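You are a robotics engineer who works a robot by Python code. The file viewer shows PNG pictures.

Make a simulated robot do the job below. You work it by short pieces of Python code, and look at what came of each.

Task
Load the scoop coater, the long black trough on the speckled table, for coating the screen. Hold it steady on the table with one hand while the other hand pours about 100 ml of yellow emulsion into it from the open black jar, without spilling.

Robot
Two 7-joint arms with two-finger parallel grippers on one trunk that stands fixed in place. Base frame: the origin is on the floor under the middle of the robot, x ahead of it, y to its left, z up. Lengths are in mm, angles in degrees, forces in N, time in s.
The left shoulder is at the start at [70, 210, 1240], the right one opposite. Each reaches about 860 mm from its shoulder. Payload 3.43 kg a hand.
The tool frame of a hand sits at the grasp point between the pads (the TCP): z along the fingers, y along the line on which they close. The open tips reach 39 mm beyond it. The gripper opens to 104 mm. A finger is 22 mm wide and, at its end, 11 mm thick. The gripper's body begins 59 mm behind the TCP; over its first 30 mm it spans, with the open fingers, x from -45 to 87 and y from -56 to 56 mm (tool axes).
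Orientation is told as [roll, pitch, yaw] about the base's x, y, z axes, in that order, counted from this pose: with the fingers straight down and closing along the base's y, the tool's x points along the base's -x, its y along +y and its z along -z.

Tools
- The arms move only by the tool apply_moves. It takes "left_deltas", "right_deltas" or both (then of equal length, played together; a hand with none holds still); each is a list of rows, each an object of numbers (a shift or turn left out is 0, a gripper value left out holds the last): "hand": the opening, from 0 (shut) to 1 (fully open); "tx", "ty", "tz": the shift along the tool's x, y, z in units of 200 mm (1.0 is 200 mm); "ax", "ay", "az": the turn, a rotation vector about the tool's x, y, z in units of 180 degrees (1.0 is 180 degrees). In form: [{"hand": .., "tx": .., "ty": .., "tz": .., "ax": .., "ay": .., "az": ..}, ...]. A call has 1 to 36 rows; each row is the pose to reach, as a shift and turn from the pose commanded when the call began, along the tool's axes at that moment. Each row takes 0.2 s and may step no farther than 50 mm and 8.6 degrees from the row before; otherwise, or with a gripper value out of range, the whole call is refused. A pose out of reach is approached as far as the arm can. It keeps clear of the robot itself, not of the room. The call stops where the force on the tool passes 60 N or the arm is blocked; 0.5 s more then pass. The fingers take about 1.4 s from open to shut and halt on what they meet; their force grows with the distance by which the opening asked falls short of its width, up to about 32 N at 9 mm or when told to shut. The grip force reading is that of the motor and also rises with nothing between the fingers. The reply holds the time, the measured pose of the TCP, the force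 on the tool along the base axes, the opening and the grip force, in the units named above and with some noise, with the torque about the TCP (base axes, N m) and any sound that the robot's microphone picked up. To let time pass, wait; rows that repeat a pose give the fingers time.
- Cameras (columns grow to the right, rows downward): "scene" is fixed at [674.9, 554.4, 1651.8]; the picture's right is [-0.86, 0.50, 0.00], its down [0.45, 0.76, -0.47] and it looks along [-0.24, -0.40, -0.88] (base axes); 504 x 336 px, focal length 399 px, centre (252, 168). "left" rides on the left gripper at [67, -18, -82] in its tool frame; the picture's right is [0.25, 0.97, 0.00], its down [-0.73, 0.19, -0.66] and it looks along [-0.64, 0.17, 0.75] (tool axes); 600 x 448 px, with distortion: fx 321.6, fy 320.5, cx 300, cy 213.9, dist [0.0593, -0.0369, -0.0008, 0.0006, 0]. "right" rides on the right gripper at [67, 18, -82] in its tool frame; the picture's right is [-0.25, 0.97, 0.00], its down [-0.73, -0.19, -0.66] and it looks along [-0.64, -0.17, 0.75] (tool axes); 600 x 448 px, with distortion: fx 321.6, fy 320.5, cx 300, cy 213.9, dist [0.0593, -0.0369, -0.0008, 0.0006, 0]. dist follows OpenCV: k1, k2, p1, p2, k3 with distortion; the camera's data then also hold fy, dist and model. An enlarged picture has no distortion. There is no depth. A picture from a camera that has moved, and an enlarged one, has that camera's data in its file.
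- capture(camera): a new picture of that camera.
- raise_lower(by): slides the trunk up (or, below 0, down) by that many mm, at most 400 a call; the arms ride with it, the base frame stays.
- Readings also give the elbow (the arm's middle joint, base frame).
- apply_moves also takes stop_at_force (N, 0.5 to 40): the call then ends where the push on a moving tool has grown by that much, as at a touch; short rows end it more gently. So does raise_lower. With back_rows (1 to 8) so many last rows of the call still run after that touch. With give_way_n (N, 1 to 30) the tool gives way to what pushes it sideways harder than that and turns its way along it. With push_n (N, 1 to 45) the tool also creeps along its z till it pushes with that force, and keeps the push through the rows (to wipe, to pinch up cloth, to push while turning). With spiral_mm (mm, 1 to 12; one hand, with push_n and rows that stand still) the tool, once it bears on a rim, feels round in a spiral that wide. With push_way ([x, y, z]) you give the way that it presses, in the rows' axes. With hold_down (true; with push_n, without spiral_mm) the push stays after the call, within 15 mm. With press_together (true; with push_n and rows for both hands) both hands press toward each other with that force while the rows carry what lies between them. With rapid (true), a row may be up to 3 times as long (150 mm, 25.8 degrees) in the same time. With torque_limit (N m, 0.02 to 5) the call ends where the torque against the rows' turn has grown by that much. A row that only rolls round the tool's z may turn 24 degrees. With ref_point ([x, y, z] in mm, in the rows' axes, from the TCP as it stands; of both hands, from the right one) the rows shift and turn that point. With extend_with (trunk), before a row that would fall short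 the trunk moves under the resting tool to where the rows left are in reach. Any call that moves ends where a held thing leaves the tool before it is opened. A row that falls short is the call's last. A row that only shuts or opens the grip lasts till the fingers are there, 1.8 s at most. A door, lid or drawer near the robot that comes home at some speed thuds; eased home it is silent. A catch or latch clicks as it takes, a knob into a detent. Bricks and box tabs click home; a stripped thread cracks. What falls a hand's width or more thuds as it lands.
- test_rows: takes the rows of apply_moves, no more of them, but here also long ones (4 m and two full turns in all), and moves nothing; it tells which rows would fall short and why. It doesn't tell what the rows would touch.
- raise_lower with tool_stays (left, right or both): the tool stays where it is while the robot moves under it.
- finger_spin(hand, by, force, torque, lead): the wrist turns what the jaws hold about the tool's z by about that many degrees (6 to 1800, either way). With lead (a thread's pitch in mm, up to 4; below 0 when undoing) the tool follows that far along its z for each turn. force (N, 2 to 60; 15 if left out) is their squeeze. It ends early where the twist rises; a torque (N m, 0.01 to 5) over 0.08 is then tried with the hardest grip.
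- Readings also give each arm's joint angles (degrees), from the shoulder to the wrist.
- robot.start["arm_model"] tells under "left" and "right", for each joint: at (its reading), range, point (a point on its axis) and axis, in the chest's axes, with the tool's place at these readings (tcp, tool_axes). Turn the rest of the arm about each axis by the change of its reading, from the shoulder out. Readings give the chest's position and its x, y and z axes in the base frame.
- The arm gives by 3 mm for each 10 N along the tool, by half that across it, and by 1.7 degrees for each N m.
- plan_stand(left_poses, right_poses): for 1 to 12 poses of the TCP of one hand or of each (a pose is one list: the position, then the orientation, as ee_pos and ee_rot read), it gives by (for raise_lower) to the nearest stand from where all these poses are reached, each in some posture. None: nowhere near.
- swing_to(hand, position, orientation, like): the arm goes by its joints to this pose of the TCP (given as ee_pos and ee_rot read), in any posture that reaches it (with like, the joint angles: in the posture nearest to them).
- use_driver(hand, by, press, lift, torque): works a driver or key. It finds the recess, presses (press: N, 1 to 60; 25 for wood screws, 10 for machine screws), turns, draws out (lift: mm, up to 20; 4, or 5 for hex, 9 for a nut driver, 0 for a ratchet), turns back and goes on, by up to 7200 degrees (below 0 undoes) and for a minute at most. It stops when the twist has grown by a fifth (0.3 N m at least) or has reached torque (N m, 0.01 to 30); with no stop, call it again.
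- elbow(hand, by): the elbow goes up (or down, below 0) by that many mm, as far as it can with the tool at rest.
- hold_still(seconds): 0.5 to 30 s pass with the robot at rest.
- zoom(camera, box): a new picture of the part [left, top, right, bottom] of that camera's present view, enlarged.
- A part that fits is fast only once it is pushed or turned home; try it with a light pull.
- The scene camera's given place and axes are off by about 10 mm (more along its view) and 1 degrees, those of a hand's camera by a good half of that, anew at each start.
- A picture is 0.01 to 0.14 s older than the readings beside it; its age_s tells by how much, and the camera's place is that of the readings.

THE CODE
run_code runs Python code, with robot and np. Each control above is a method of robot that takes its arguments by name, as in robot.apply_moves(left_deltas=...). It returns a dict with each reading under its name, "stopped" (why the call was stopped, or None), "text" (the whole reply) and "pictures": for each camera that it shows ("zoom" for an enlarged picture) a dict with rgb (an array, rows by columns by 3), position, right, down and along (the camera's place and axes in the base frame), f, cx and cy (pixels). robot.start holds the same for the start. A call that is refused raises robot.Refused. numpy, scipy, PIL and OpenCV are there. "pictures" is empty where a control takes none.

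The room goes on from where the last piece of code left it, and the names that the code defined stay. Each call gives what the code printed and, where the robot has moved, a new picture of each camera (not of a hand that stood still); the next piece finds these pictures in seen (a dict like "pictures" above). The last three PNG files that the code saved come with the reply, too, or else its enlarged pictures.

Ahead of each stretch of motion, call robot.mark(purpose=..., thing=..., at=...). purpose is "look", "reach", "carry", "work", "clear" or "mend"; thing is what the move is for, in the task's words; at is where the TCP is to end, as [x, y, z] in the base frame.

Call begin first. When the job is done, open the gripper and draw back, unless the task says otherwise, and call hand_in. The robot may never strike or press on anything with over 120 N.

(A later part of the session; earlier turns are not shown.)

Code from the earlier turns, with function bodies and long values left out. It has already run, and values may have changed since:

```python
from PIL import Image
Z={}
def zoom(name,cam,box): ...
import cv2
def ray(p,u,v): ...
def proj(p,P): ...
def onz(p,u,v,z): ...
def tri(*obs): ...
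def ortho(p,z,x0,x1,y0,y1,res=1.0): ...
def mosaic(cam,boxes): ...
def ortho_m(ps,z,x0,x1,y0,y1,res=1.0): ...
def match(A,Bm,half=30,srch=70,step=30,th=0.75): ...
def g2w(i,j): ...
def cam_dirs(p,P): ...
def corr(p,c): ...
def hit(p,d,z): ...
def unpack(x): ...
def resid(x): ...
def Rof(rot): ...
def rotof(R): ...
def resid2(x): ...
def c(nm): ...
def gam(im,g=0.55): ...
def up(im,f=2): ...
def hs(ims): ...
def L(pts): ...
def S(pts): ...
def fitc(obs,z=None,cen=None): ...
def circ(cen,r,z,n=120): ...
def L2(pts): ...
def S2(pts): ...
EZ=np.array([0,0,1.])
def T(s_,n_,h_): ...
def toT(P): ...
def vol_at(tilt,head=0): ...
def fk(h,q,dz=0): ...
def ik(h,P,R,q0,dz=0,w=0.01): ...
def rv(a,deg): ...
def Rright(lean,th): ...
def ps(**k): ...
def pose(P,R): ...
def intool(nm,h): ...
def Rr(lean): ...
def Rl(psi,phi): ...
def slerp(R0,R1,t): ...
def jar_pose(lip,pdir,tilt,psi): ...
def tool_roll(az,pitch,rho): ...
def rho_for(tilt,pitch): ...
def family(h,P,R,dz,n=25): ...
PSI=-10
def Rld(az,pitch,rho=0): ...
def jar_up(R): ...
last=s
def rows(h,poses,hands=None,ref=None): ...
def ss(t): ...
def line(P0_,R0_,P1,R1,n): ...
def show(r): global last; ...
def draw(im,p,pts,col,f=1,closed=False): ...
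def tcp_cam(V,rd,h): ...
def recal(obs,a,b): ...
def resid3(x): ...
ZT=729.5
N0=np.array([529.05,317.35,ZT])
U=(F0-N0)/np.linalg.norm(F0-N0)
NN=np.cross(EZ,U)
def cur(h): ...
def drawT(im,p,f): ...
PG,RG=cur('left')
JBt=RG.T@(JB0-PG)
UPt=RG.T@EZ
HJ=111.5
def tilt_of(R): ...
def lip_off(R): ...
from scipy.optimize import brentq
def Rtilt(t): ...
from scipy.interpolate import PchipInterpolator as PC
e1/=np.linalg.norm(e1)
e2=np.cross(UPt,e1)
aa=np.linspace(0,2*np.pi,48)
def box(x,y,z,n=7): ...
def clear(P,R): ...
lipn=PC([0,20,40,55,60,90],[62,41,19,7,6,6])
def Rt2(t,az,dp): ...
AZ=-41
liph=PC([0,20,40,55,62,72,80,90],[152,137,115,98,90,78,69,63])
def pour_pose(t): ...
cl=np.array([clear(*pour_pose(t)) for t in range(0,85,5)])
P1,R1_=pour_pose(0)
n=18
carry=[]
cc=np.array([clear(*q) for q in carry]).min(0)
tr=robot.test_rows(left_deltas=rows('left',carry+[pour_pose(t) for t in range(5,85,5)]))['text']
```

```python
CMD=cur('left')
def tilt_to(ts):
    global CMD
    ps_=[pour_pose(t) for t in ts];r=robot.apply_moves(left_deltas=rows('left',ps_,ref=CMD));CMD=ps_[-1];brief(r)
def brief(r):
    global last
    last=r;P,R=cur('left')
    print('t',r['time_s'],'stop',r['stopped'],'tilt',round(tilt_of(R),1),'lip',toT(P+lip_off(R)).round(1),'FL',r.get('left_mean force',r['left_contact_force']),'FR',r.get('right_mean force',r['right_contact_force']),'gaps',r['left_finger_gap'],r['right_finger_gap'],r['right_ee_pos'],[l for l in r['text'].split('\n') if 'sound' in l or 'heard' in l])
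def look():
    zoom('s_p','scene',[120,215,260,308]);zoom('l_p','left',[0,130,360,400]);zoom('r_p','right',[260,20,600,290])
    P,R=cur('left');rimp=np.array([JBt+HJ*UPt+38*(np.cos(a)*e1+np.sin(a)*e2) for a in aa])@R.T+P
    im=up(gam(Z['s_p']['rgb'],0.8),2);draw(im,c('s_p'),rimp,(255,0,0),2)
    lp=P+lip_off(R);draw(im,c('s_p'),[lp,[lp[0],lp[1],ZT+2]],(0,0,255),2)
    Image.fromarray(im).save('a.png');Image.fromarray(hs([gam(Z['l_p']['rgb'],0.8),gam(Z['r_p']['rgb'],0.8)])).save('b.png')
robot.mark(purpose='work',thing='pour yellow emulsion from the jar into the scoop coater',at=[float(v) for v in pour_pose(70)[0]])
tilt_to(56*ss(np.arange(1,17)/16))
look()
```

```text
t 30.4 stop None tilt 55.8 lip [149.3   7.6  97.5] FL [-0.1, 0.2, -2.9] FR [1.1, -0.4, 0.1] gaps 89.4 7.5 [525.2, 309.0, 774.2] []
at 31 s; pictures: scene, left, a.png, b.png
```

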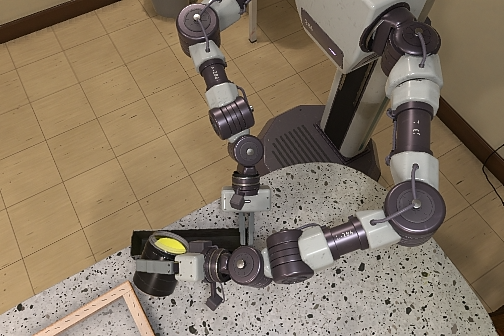

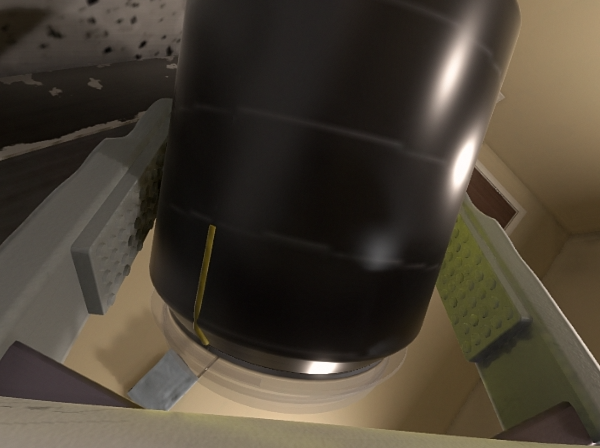

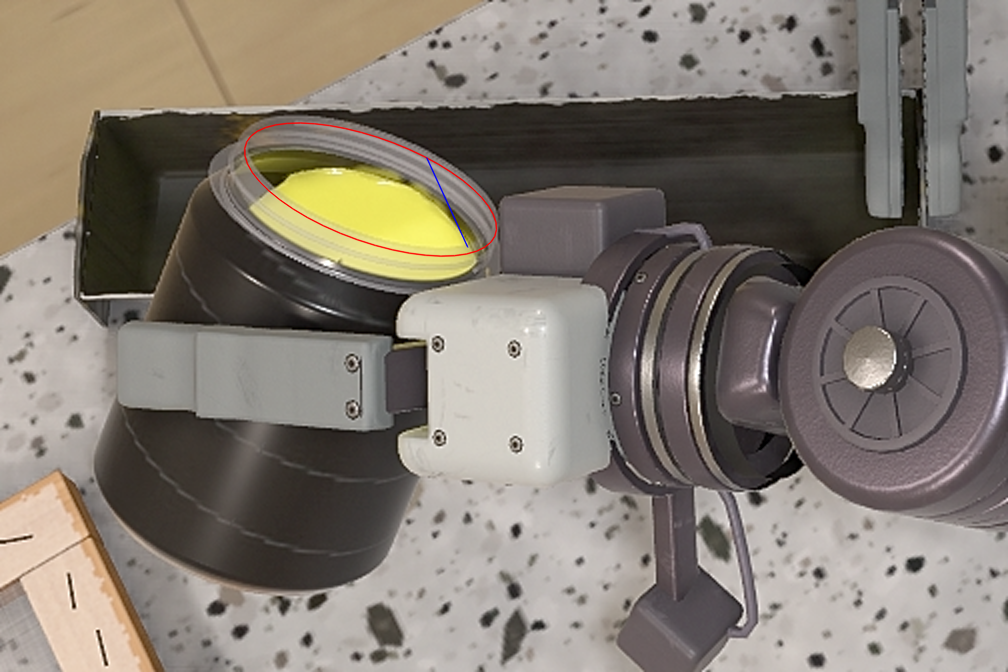

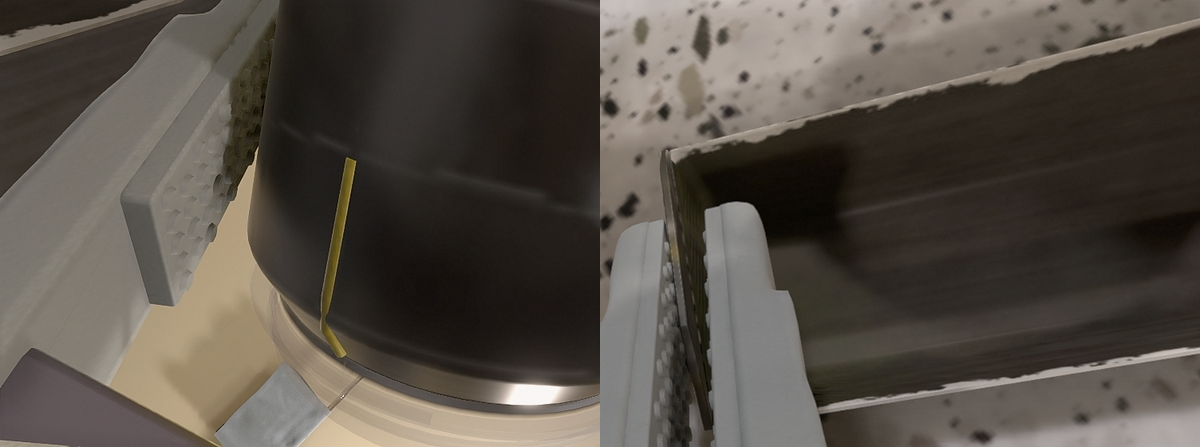

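```python
tilt_to(list(np.arange(57,61,1.0))+list(np.arange(60.5,65.1,0.5)))
look()
```

```text
t 37.2 stop None tilt 65.1 lip [148.6   5.1  85.2] FL [0.6, 0.2, -2.3] FR [0.4, -0.4, -0.6] gaps 89.4 7.5 [525.2, 309.0, 774.2] []
at 38 s; pictures: scene, left, a.png, b.png
```

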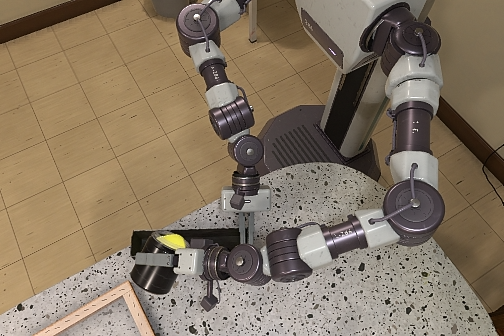

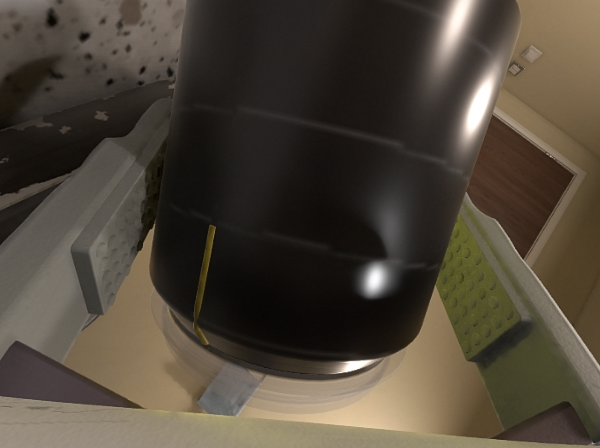

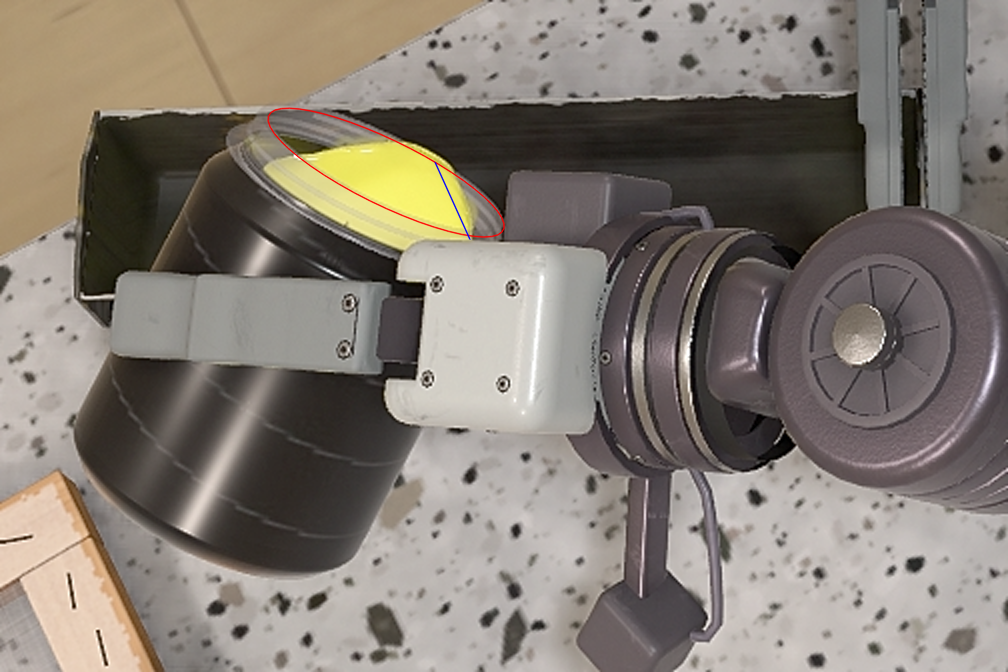

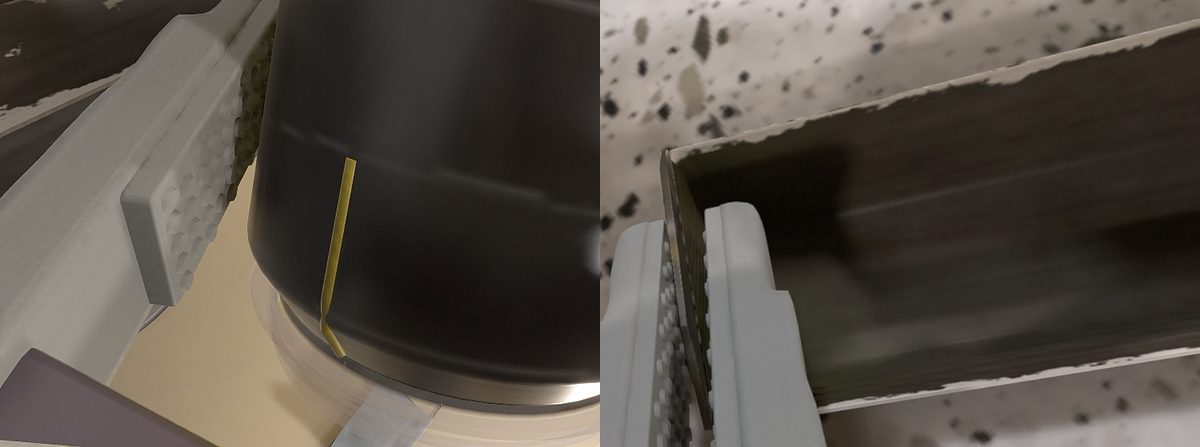

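```python
tilt_to(list(np.arange(65.5,68.1,0.5))+[68]*6)
look()
```

```text
t 43.6 stop None tilt 67.9 lip [148.9   6.3  82.7] FL [0.27, -0.11, -3.04] FR [-0.29, -0.09, 0.06] gaps 89.4 7.5 [525.2, 309.0, 774.2] []
at 44 s; pictures: scene, left, a.png, b.png
```

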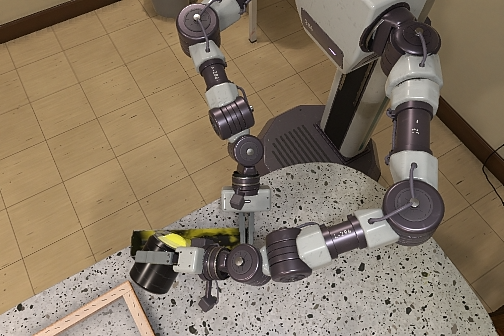

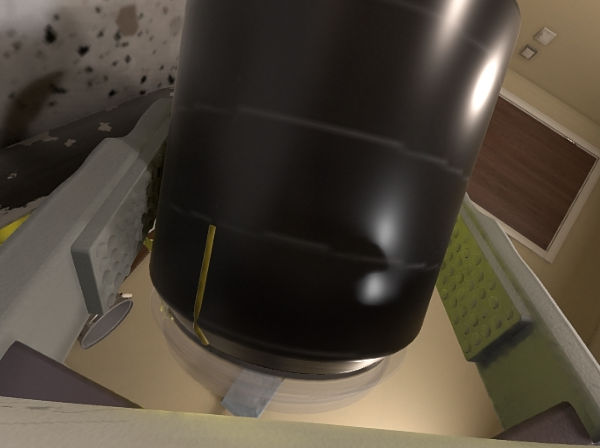

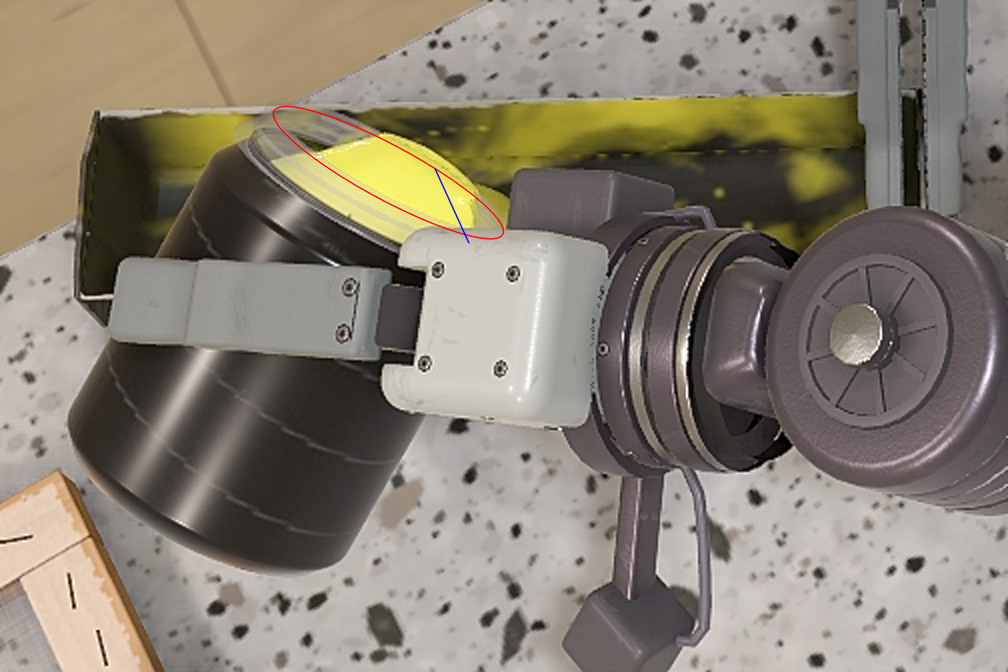

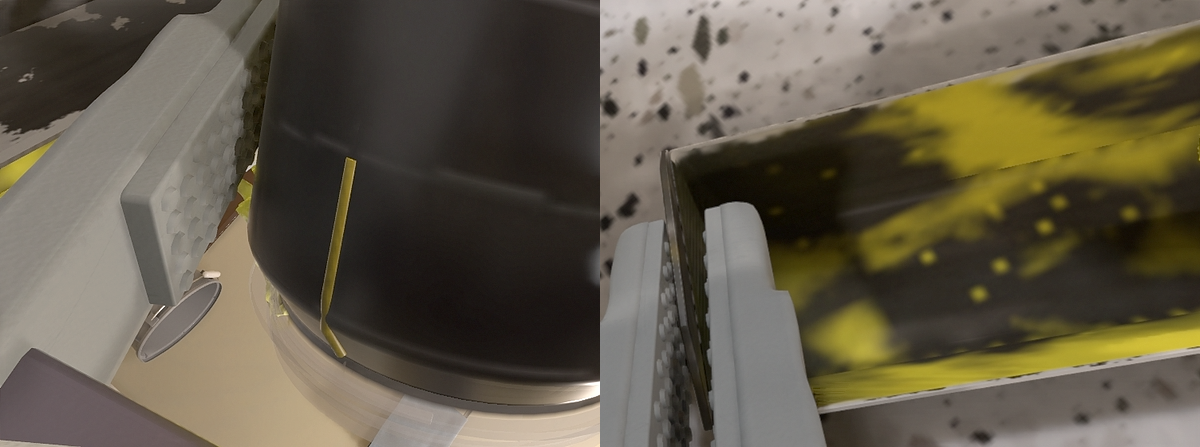

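```python
brief(robot.hold_still(seconds=3))
look()
zoom('s_q','scene',[150,222,220,269]);Image.fromarray(up(Z['s_q']['rgb'],2)).save('c.png')
```

```text
t 49.5 stop None tilt 67.9 lip [148.9   6.3  82.7] FL [-0.15, -0.06, -2.88] FR [-0.01, -0.09, -0.09] gaps 89.4 7.5 [525.2, 309.0, 774.2] []
at 49 s; pictures: scene, a.png, b.png, c.png
```

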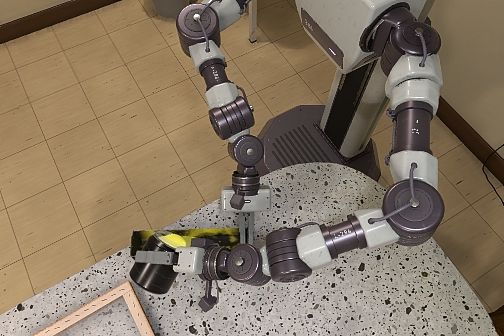

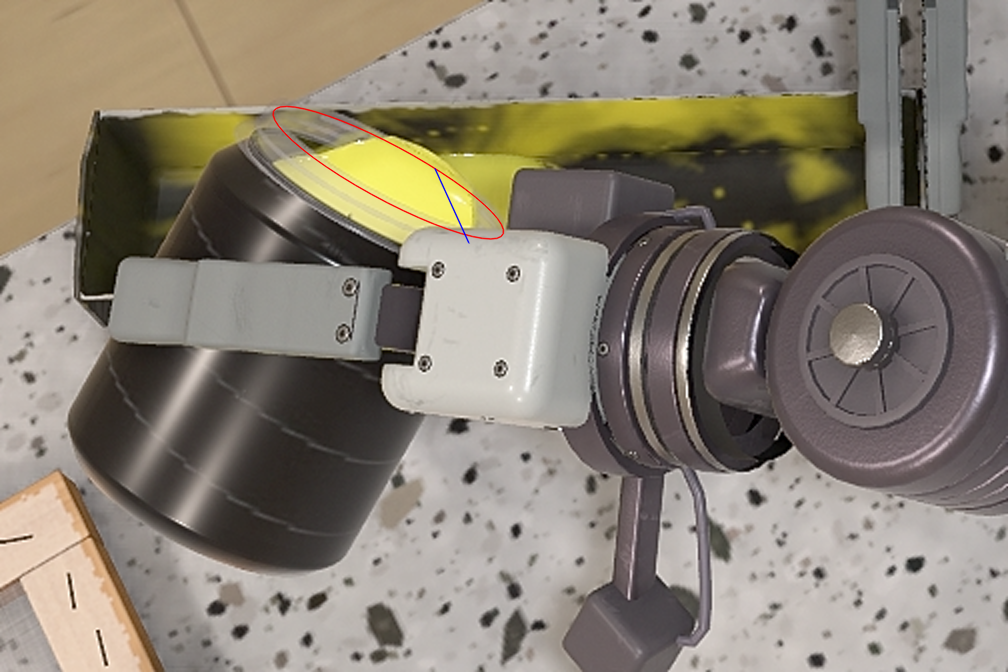

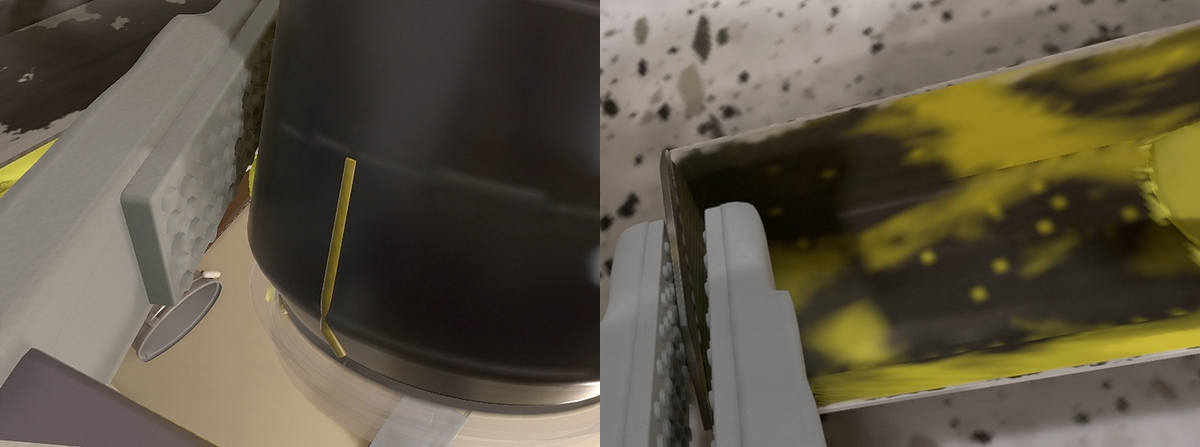

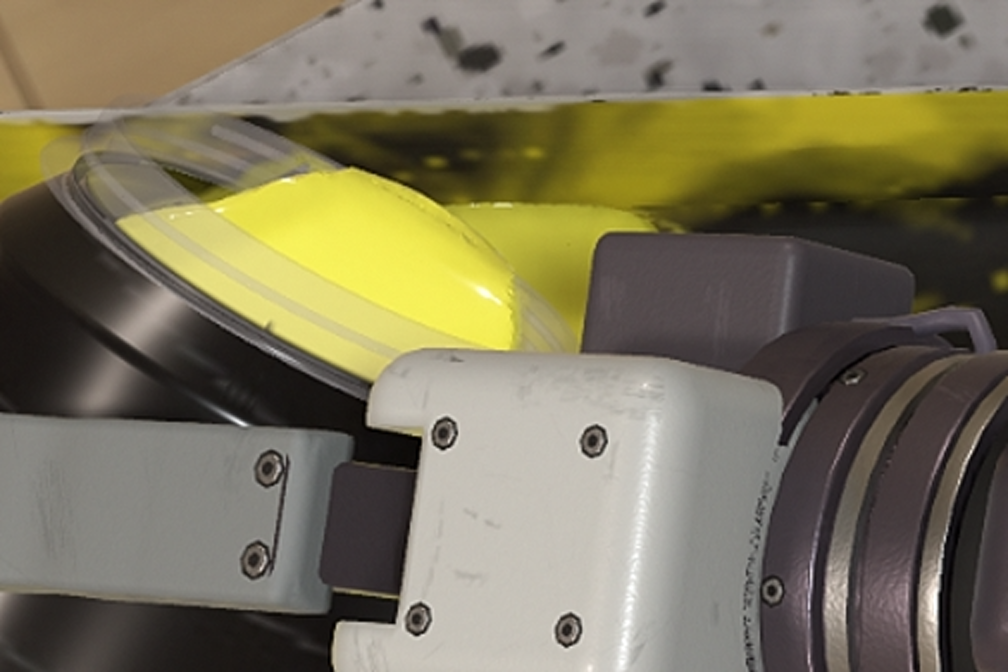

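```python
def level_curve(P,R,head):
    u=R@UPt;dn=-(EZ-u*u[2]);dn/=np.linalg.norm(dn);sd=np.cross(u,dn);b=P+R@JBt
    zl=(b+HJ*u+36.7*dn)[2]+head;out=[]
    for sg in(1,-1):
        h=np.linspace(70,HJ,30);r=np.interp(h,[2,88,99.5,112],[43.7,43.7,36.7,36.7]);x=(zl-b[2]-h*u[2])/dn[2];ok=np.abs(x)<r
        out.append((b+np.outer(h,u)+np.outer(x,dn)+sg*np.outer(np.sqrt(np.maximum(0,r*r-x*x)),sd))[ok])
    return out
def headpic(nm,PR_):
    im=up(Z[nm]['rgb'],3)
    for hd,col in((3,(255,0,0)),(6,(0,160,0)),(9,(0,0,255))):
        for cv_ in level_curve(*PR_,hd): draw(im,c(nm),cv_,col,3)
    return im[120:620,60:900]
Z['s_q68']=Z['s_q'];P68=cur('left')
tilt_to(list(np.arange(68.5,72.6,0.5)))
brief(robot.hold_still(seconds=3))
zoom('s_q72','scene',[150,222,220,269]);P72=cur('left');look()
Image.fromarray(hs([headpic('s_q68',P68),headpic('s_q72',P72)])).save('c.png')
print([(t,[round(264.6-vol_at(t,h)) for h in(3,4,5,6,7,8,9)]) for t in(68,72.5,74,75)])
```

```text
t 51.6 stop None tilt 72.8 lip [149.6   5.8  76.6] FL [-0.2, 0.6, -2.1] FR [-0.7, -0.7, -0.7] gaps 89.4 7.5 [525.2, 309.0, 774.2] []
t 54.8 stop None tilt 72.8 lip [149.6   6.1  76.7] FL [0.13, -0.19, -2.7] FR [-0.07, -0.15, -0.2] gaps 89.4 7.5 [525.2, 309.0, 774.2] []
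[(68, [46, 37, 28, 19, 9, 0, -9]), (72.5, [91, 82, 74, 65, 56, 47, 38]), (74, [105, 97, 88, 79, 71, 62, 53]), (75, [114, 106, 97, 89, 80, 71, 63])]
at 56 s; pictures: scene, left, a.png, b.png, c.png
```

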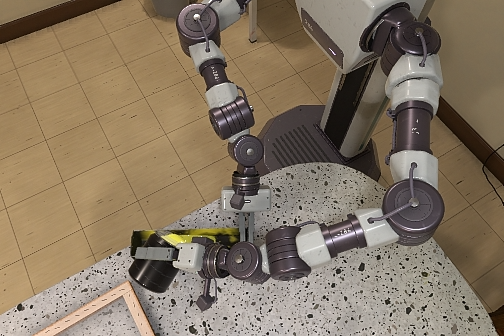

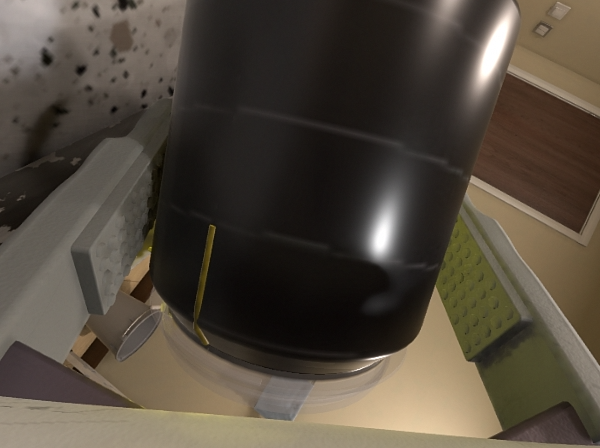

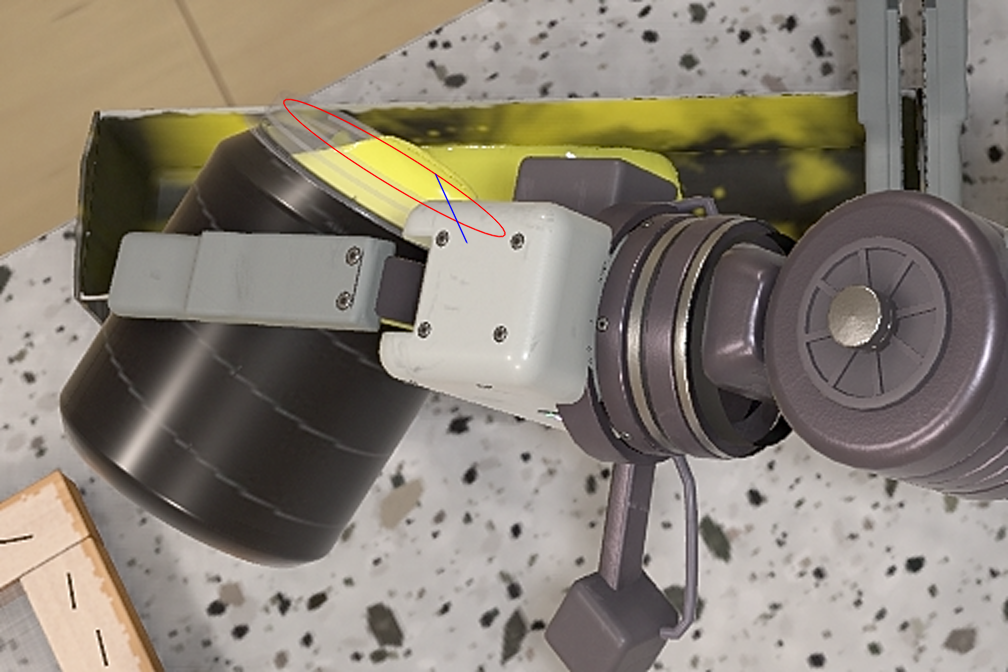

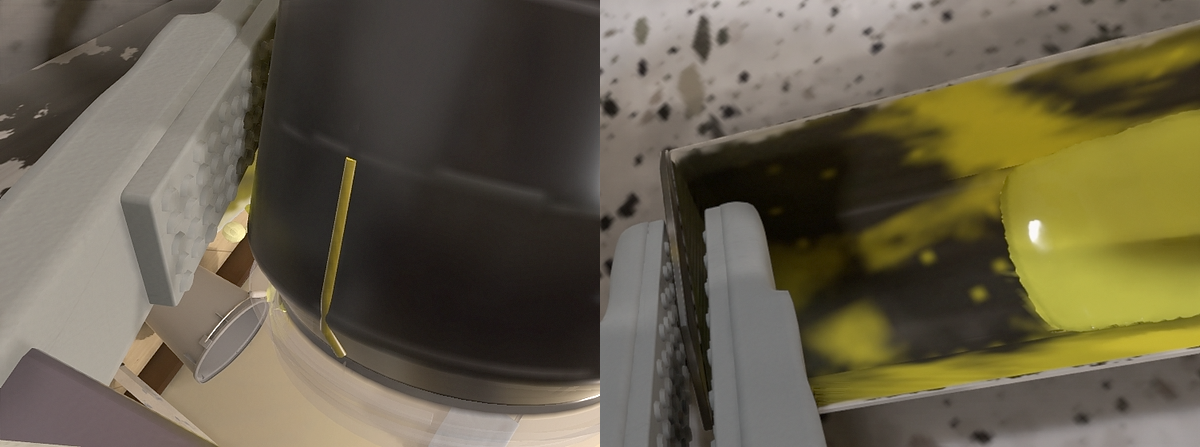

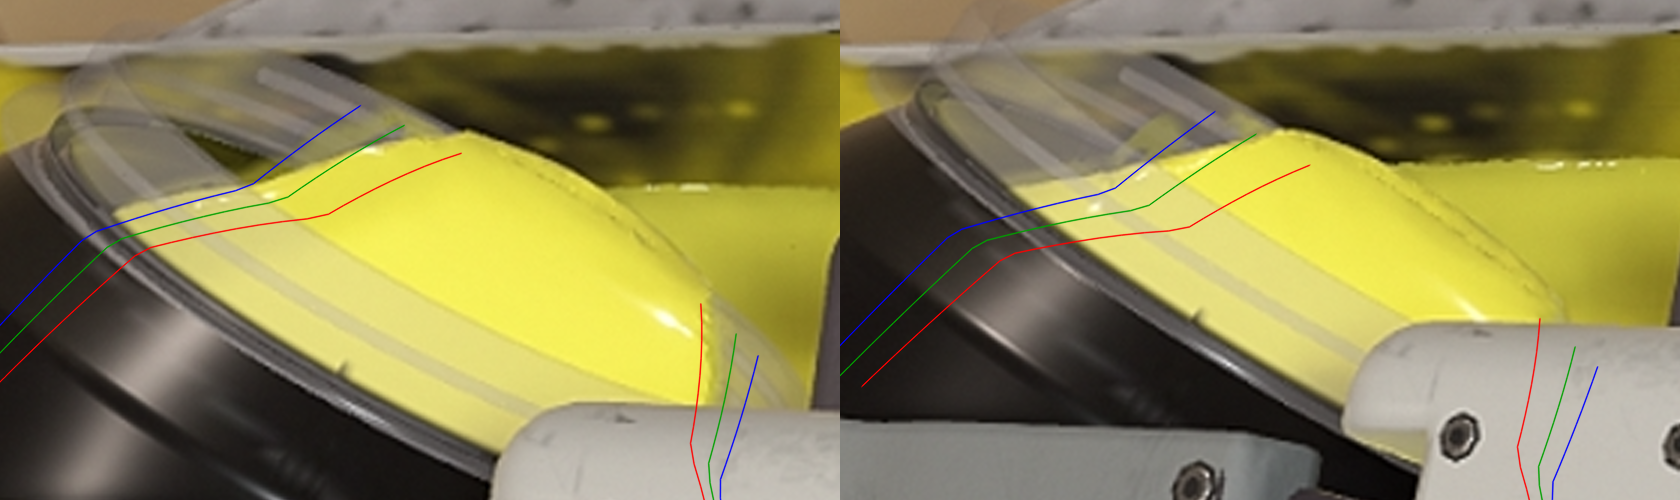

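```python
def wallmap(p,side,s0=0,s1=267,sc=5,hv=12):
    S_,H_=np.meshgrid(np.arange(s0,s1,1/sc),np.arange(22,-2,-1/hv))
    n_=side*np.where(H_>=2,19.5+(H_-2)*0.285,19.5+(H_-2))
    P=N0+S_[...,None]*U+n_[...,None]*NN+np.maximum(H_,2)[...,None]*EZ
    uv=proj(p,P).astype(np.float32);im=cv2.remap(gam(p['rgb'],0.8),uv[...,0],uv[...,1],cv2.INTER_LINEAR)
    for h in(2,7,12,17): im[int((22-h)*hv),::4]=(255,0,0)
    for s_ in range(0,s1,50): im[::4,int((s_-s0)*sc)]=(0,0,255)
    return im
old=(c('s_p'),c('r_p'))
tilt_to(list(np.arange(73,75.6,0.5)))
brief(robot.hold_still(seconds=3))
look()
Image.fromarray(np.vstack([wallmap(old[0],-1),wallmap(old[1],1),wallmap(c('s_p'),-1),wallmap(c('r_p'),1)])).save('c.png')
```

```text
t 57.5 stop None tilt 75.5 lip [150.6   4.7  74.5] FL [-0.7, -0.1, -2.3] FR [-0.3, 0.1, -0.9] gaps 89.4 7.5 [525.2, 309.0, 774.2] []
t 60.7 stop None tilt 75.5 lip [150.6   5.2  74. ] FL [0.05, 0.1, -2.46] FR [-0.2, -0.18, 0.11] gaps 89.4 7.5 [525.2, 309.0, 774.2] []
at 62 s; pictures: scene, left, a.png, b.png, c.png
```

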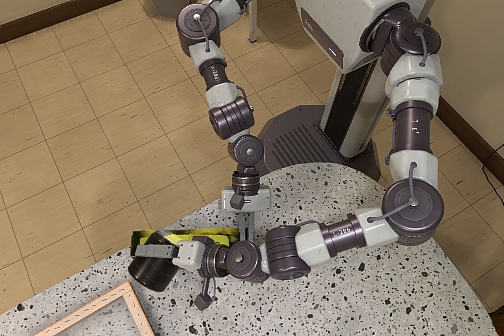

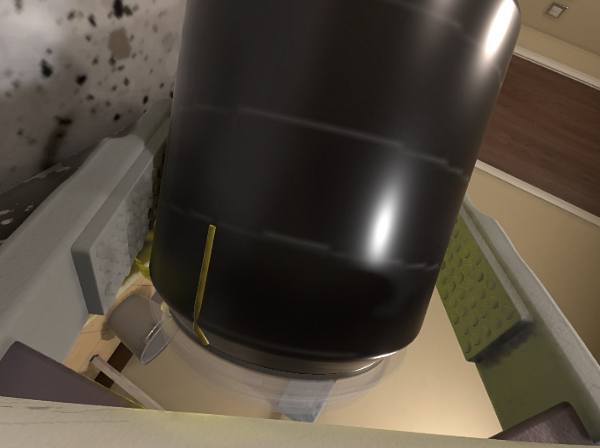

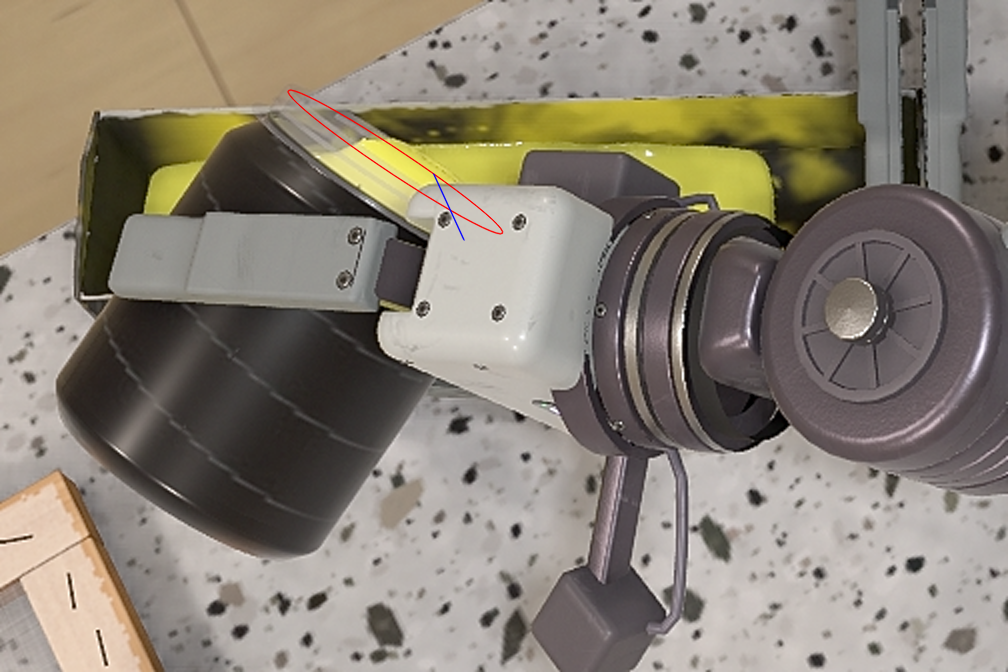

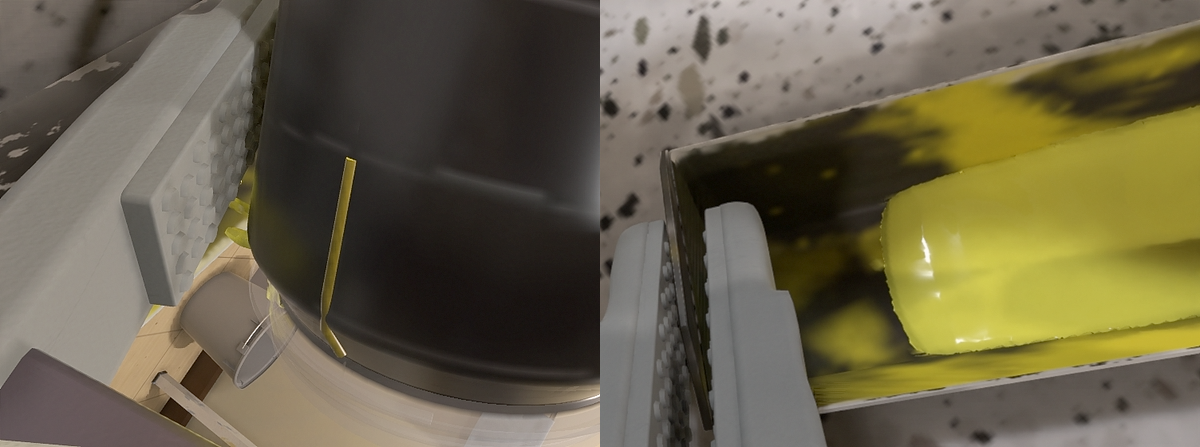

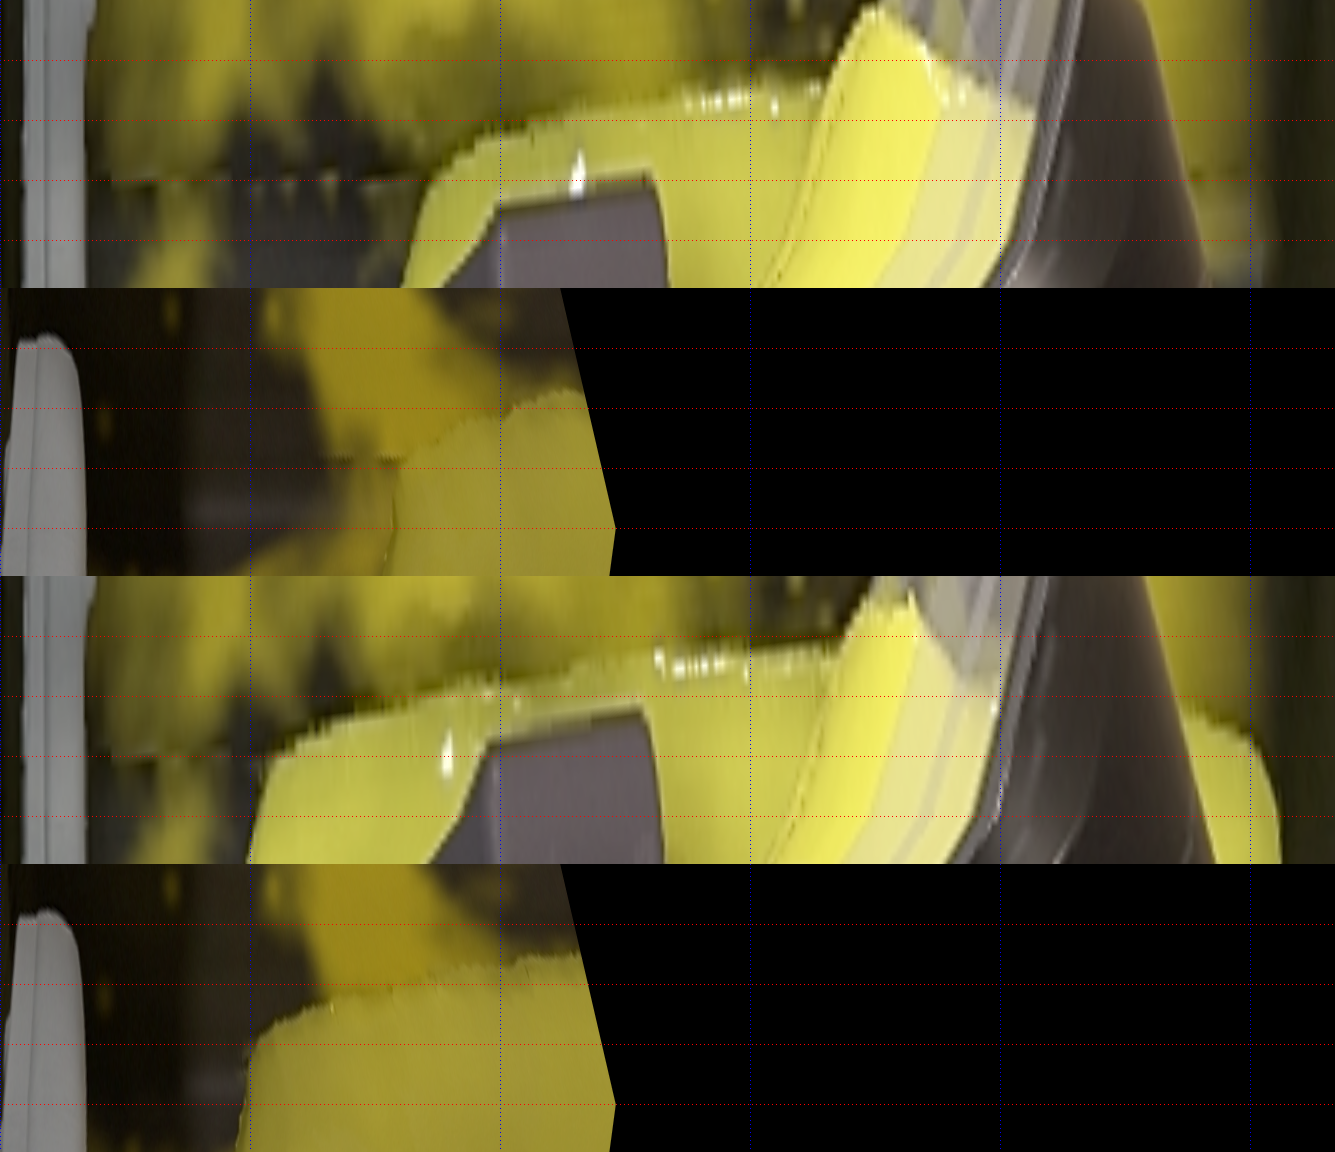

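```python
brief(robot.hold_still(seconds=2))
tilt_to(75.5-(75.5-54)*ss(np.arange(1,11)/10))
brief(robot.hold_still(seconds=8))
look()
Image.fromarray(np.vstack([wallmap(c('s_p'),-1),wallmap(c('r_p'),1)])).save('c.png')
for uv in((378,294),(400,266),(328,257)):
    q=tri((c('s_p'),358.75,95.75),(c('r_p'),*uv));print(toT(q[0]).round(1),q[1])
```

```text
t 63.7 stop None tilt 75.5 lip [150.6   5.1  74. ] FL [-0.16, 0.14, -2.01] FR [0.0, -0.18, 0.03] gaps 89.4 7.5 [525.2, 309.0, 774.2] []
t 66.2 stop None tilt 54.3 lip [148.8   7.4  99.9] FL [0.0, 0.1, -1.9] FR [0.3, -2.2, -0.9] gaps 89.4 7.5 [525.2, 309.0, 774.2] []
t 74.3 stop None tilt 54.3 lip [148.8   7.4  99.9] FL [-0.01, 0.03, -2.15] FR [-0.05, -0.13, 0.0] gaps 89.4 7.5 [525.2, 309.0, 774.2] []
[65.9 -7.8  2. ] [0.7, 0.7]
[66.1 -4.2 15.7] [0.4, 0.4]
[59.3 -1.2 14.5] [7.1, 7.1]
at 74 s; pictures: scene, left, a.png, b.png, c.png
```

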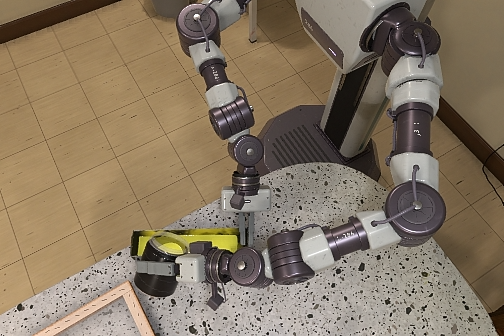

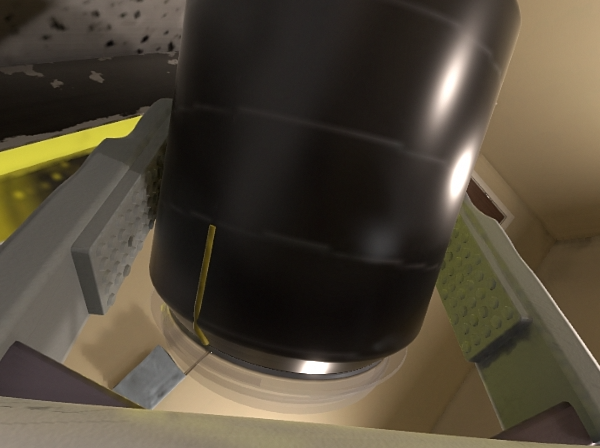

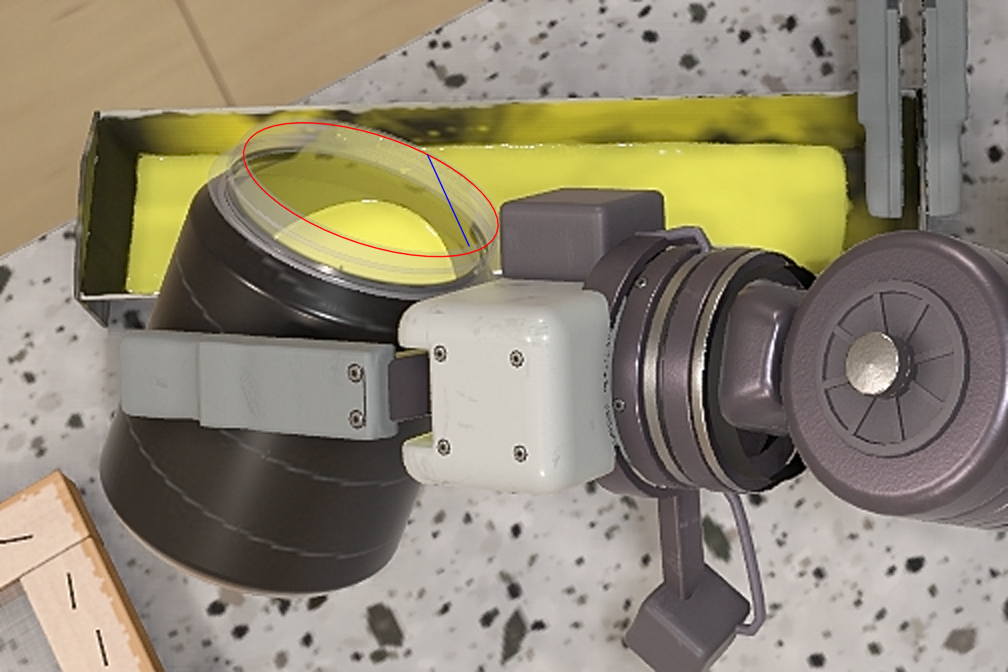

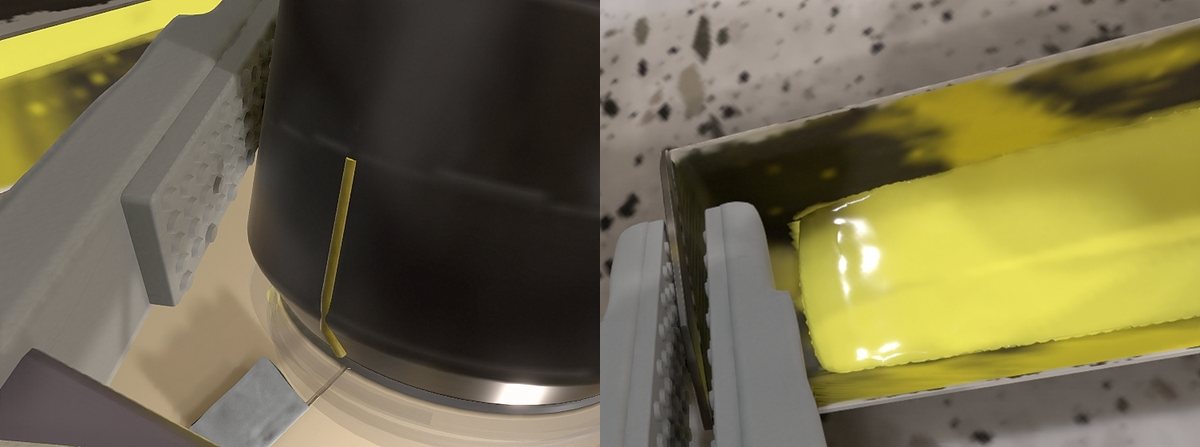

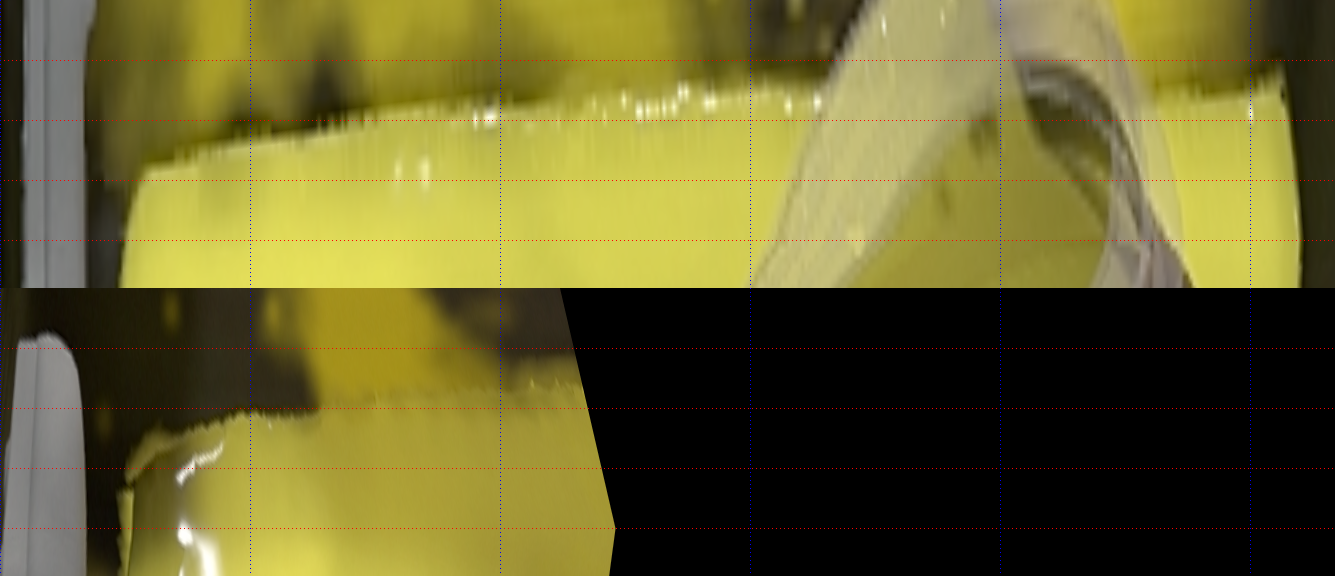

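```python
zoom('l_d','left',[70,210,250,345]);zoom('s_d','scene',[145,220,215,267])
P,R=cur('left');lp=P+lip_off(R);im=gam(Z['l_d']['rgb'],0.8).copy();draw(im,c('l_d'),[lp,lp-30*EZ],(0,0,255))
im2=up(Z['s_d']['rgb'],2)
for V_,col in((180,(255,0,0)),(165,(0,160,0)),(150,(0,0,255))):
    hd=brentq(lambda h:vol_at(tilt_of(R),h)-V_,-60,10)
    for cv_ in level_curve(P,R,hd):
        if len(cv_)>1: draw(im2,c('s_d'),cv_,col,2)
Image.fromarray(hs([im,im2])).save('a.png')
```

```text
at 74 s; pictures: a.png
```

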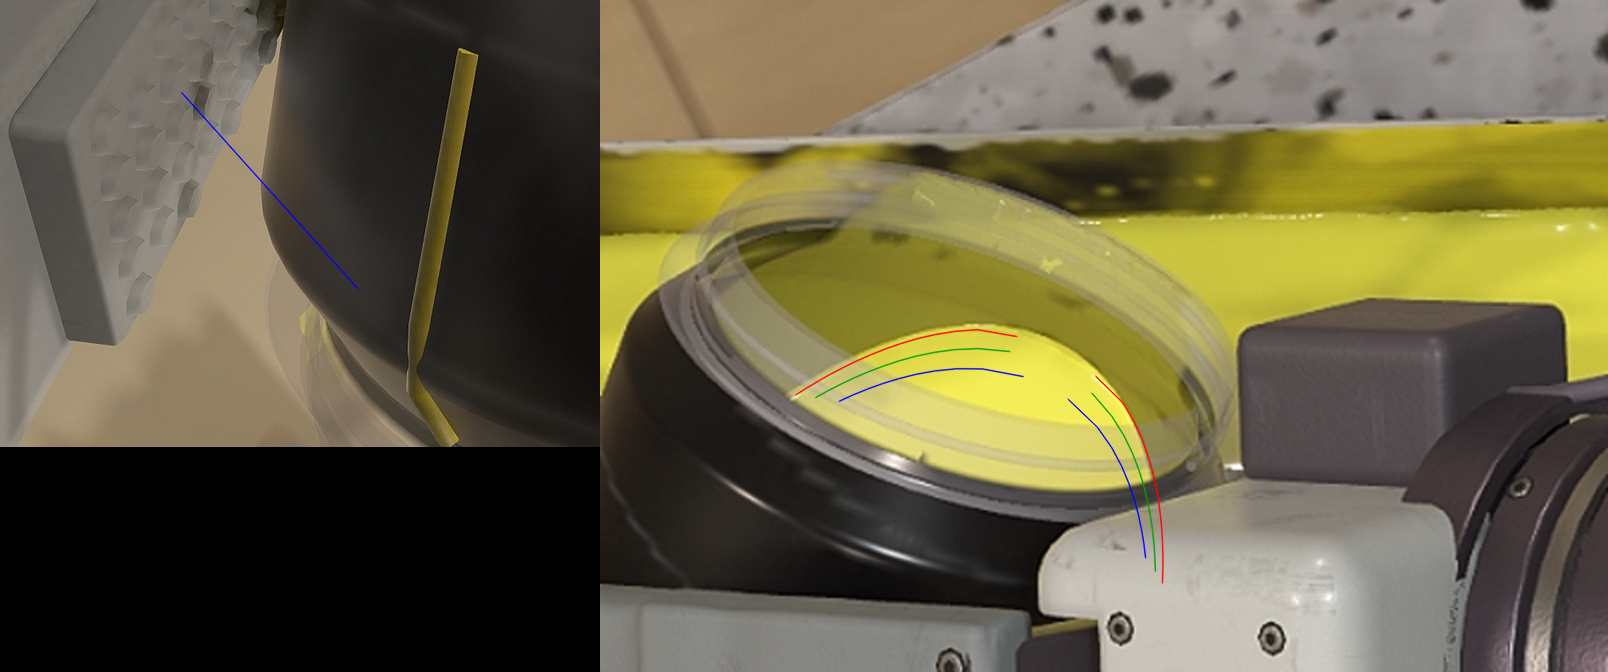

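```python
def hit_inner(p,uv,P,R):
    o,d=ray(p,*uv);u=R@UPt;b=P+R@JBt;ts=np.arange(800,1000,0.05);X=o+np.outer(ts,d);h=(X-b)@u;r=np.linalg.norm(X-b-np.outer(h,u),axis=1)
    ins=(r<np.interp(h,[2,88,99.5,112],[43.7,43.7,36.7,36.7]))&(h<HJ+3);i=np.nonzero(ins)[0][-1]
    dn=-(EZ-u*u[2]);dn/=np.linalg.norm(dn);hd=X[i,2]-(b+111*u+36.5*dn)[2]
    return round(float(h[i])),round(float(vol_at(tilt_of(R),hd)))
Rb=Rtilt(55.8);Pb=T(149.3,7.6,97.5)-lip_off(Rb)
print('before',[hit_inner(c('s_p'),((u-.5)/2,(v-.5)/2),Pb,Rb) for u,v in((253,205),(275,187),(310,168),(350,168),(410,181),(450,211),(476,255))])
print('after',[hit_inner(c('s_p'),((u-.5)/2,(v-.5)/2),*cur('left')) for u,v in((278,232),(320,209),(365,200),(410,210),(440,238),(452,270))])
brief(robot.hold_still(seconds=4))
zoom('s_p','scene',[120,215,260,308]);zoom('r_p','right',[260,20,600,290])
Image.fromarray(np.vstack([wallmap(c('s_p'),-1),wallmap(c('r_p'),1),wallmap(c('r_p'),-1)])).save('c.png')
```

```text
before [(81, 296), (87, 292), (97, 337), (100, 307), (103, 281), (101, 296), (97, 348)]
after [(71, 188), (81, 189), (88, 186), (91, 200), (87, 180), (81, 174)]
t 78.3 stop None tilt 54.3 lip [148.8   7.4  99.8] FL [-0.08, 0.13, -2.2] FR [-0.08, -0.22, 0.05] gaps 89.4 7.5 [525.2, 309.0, 774.2] []
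at 78 s; pictures: scene, c.png
```

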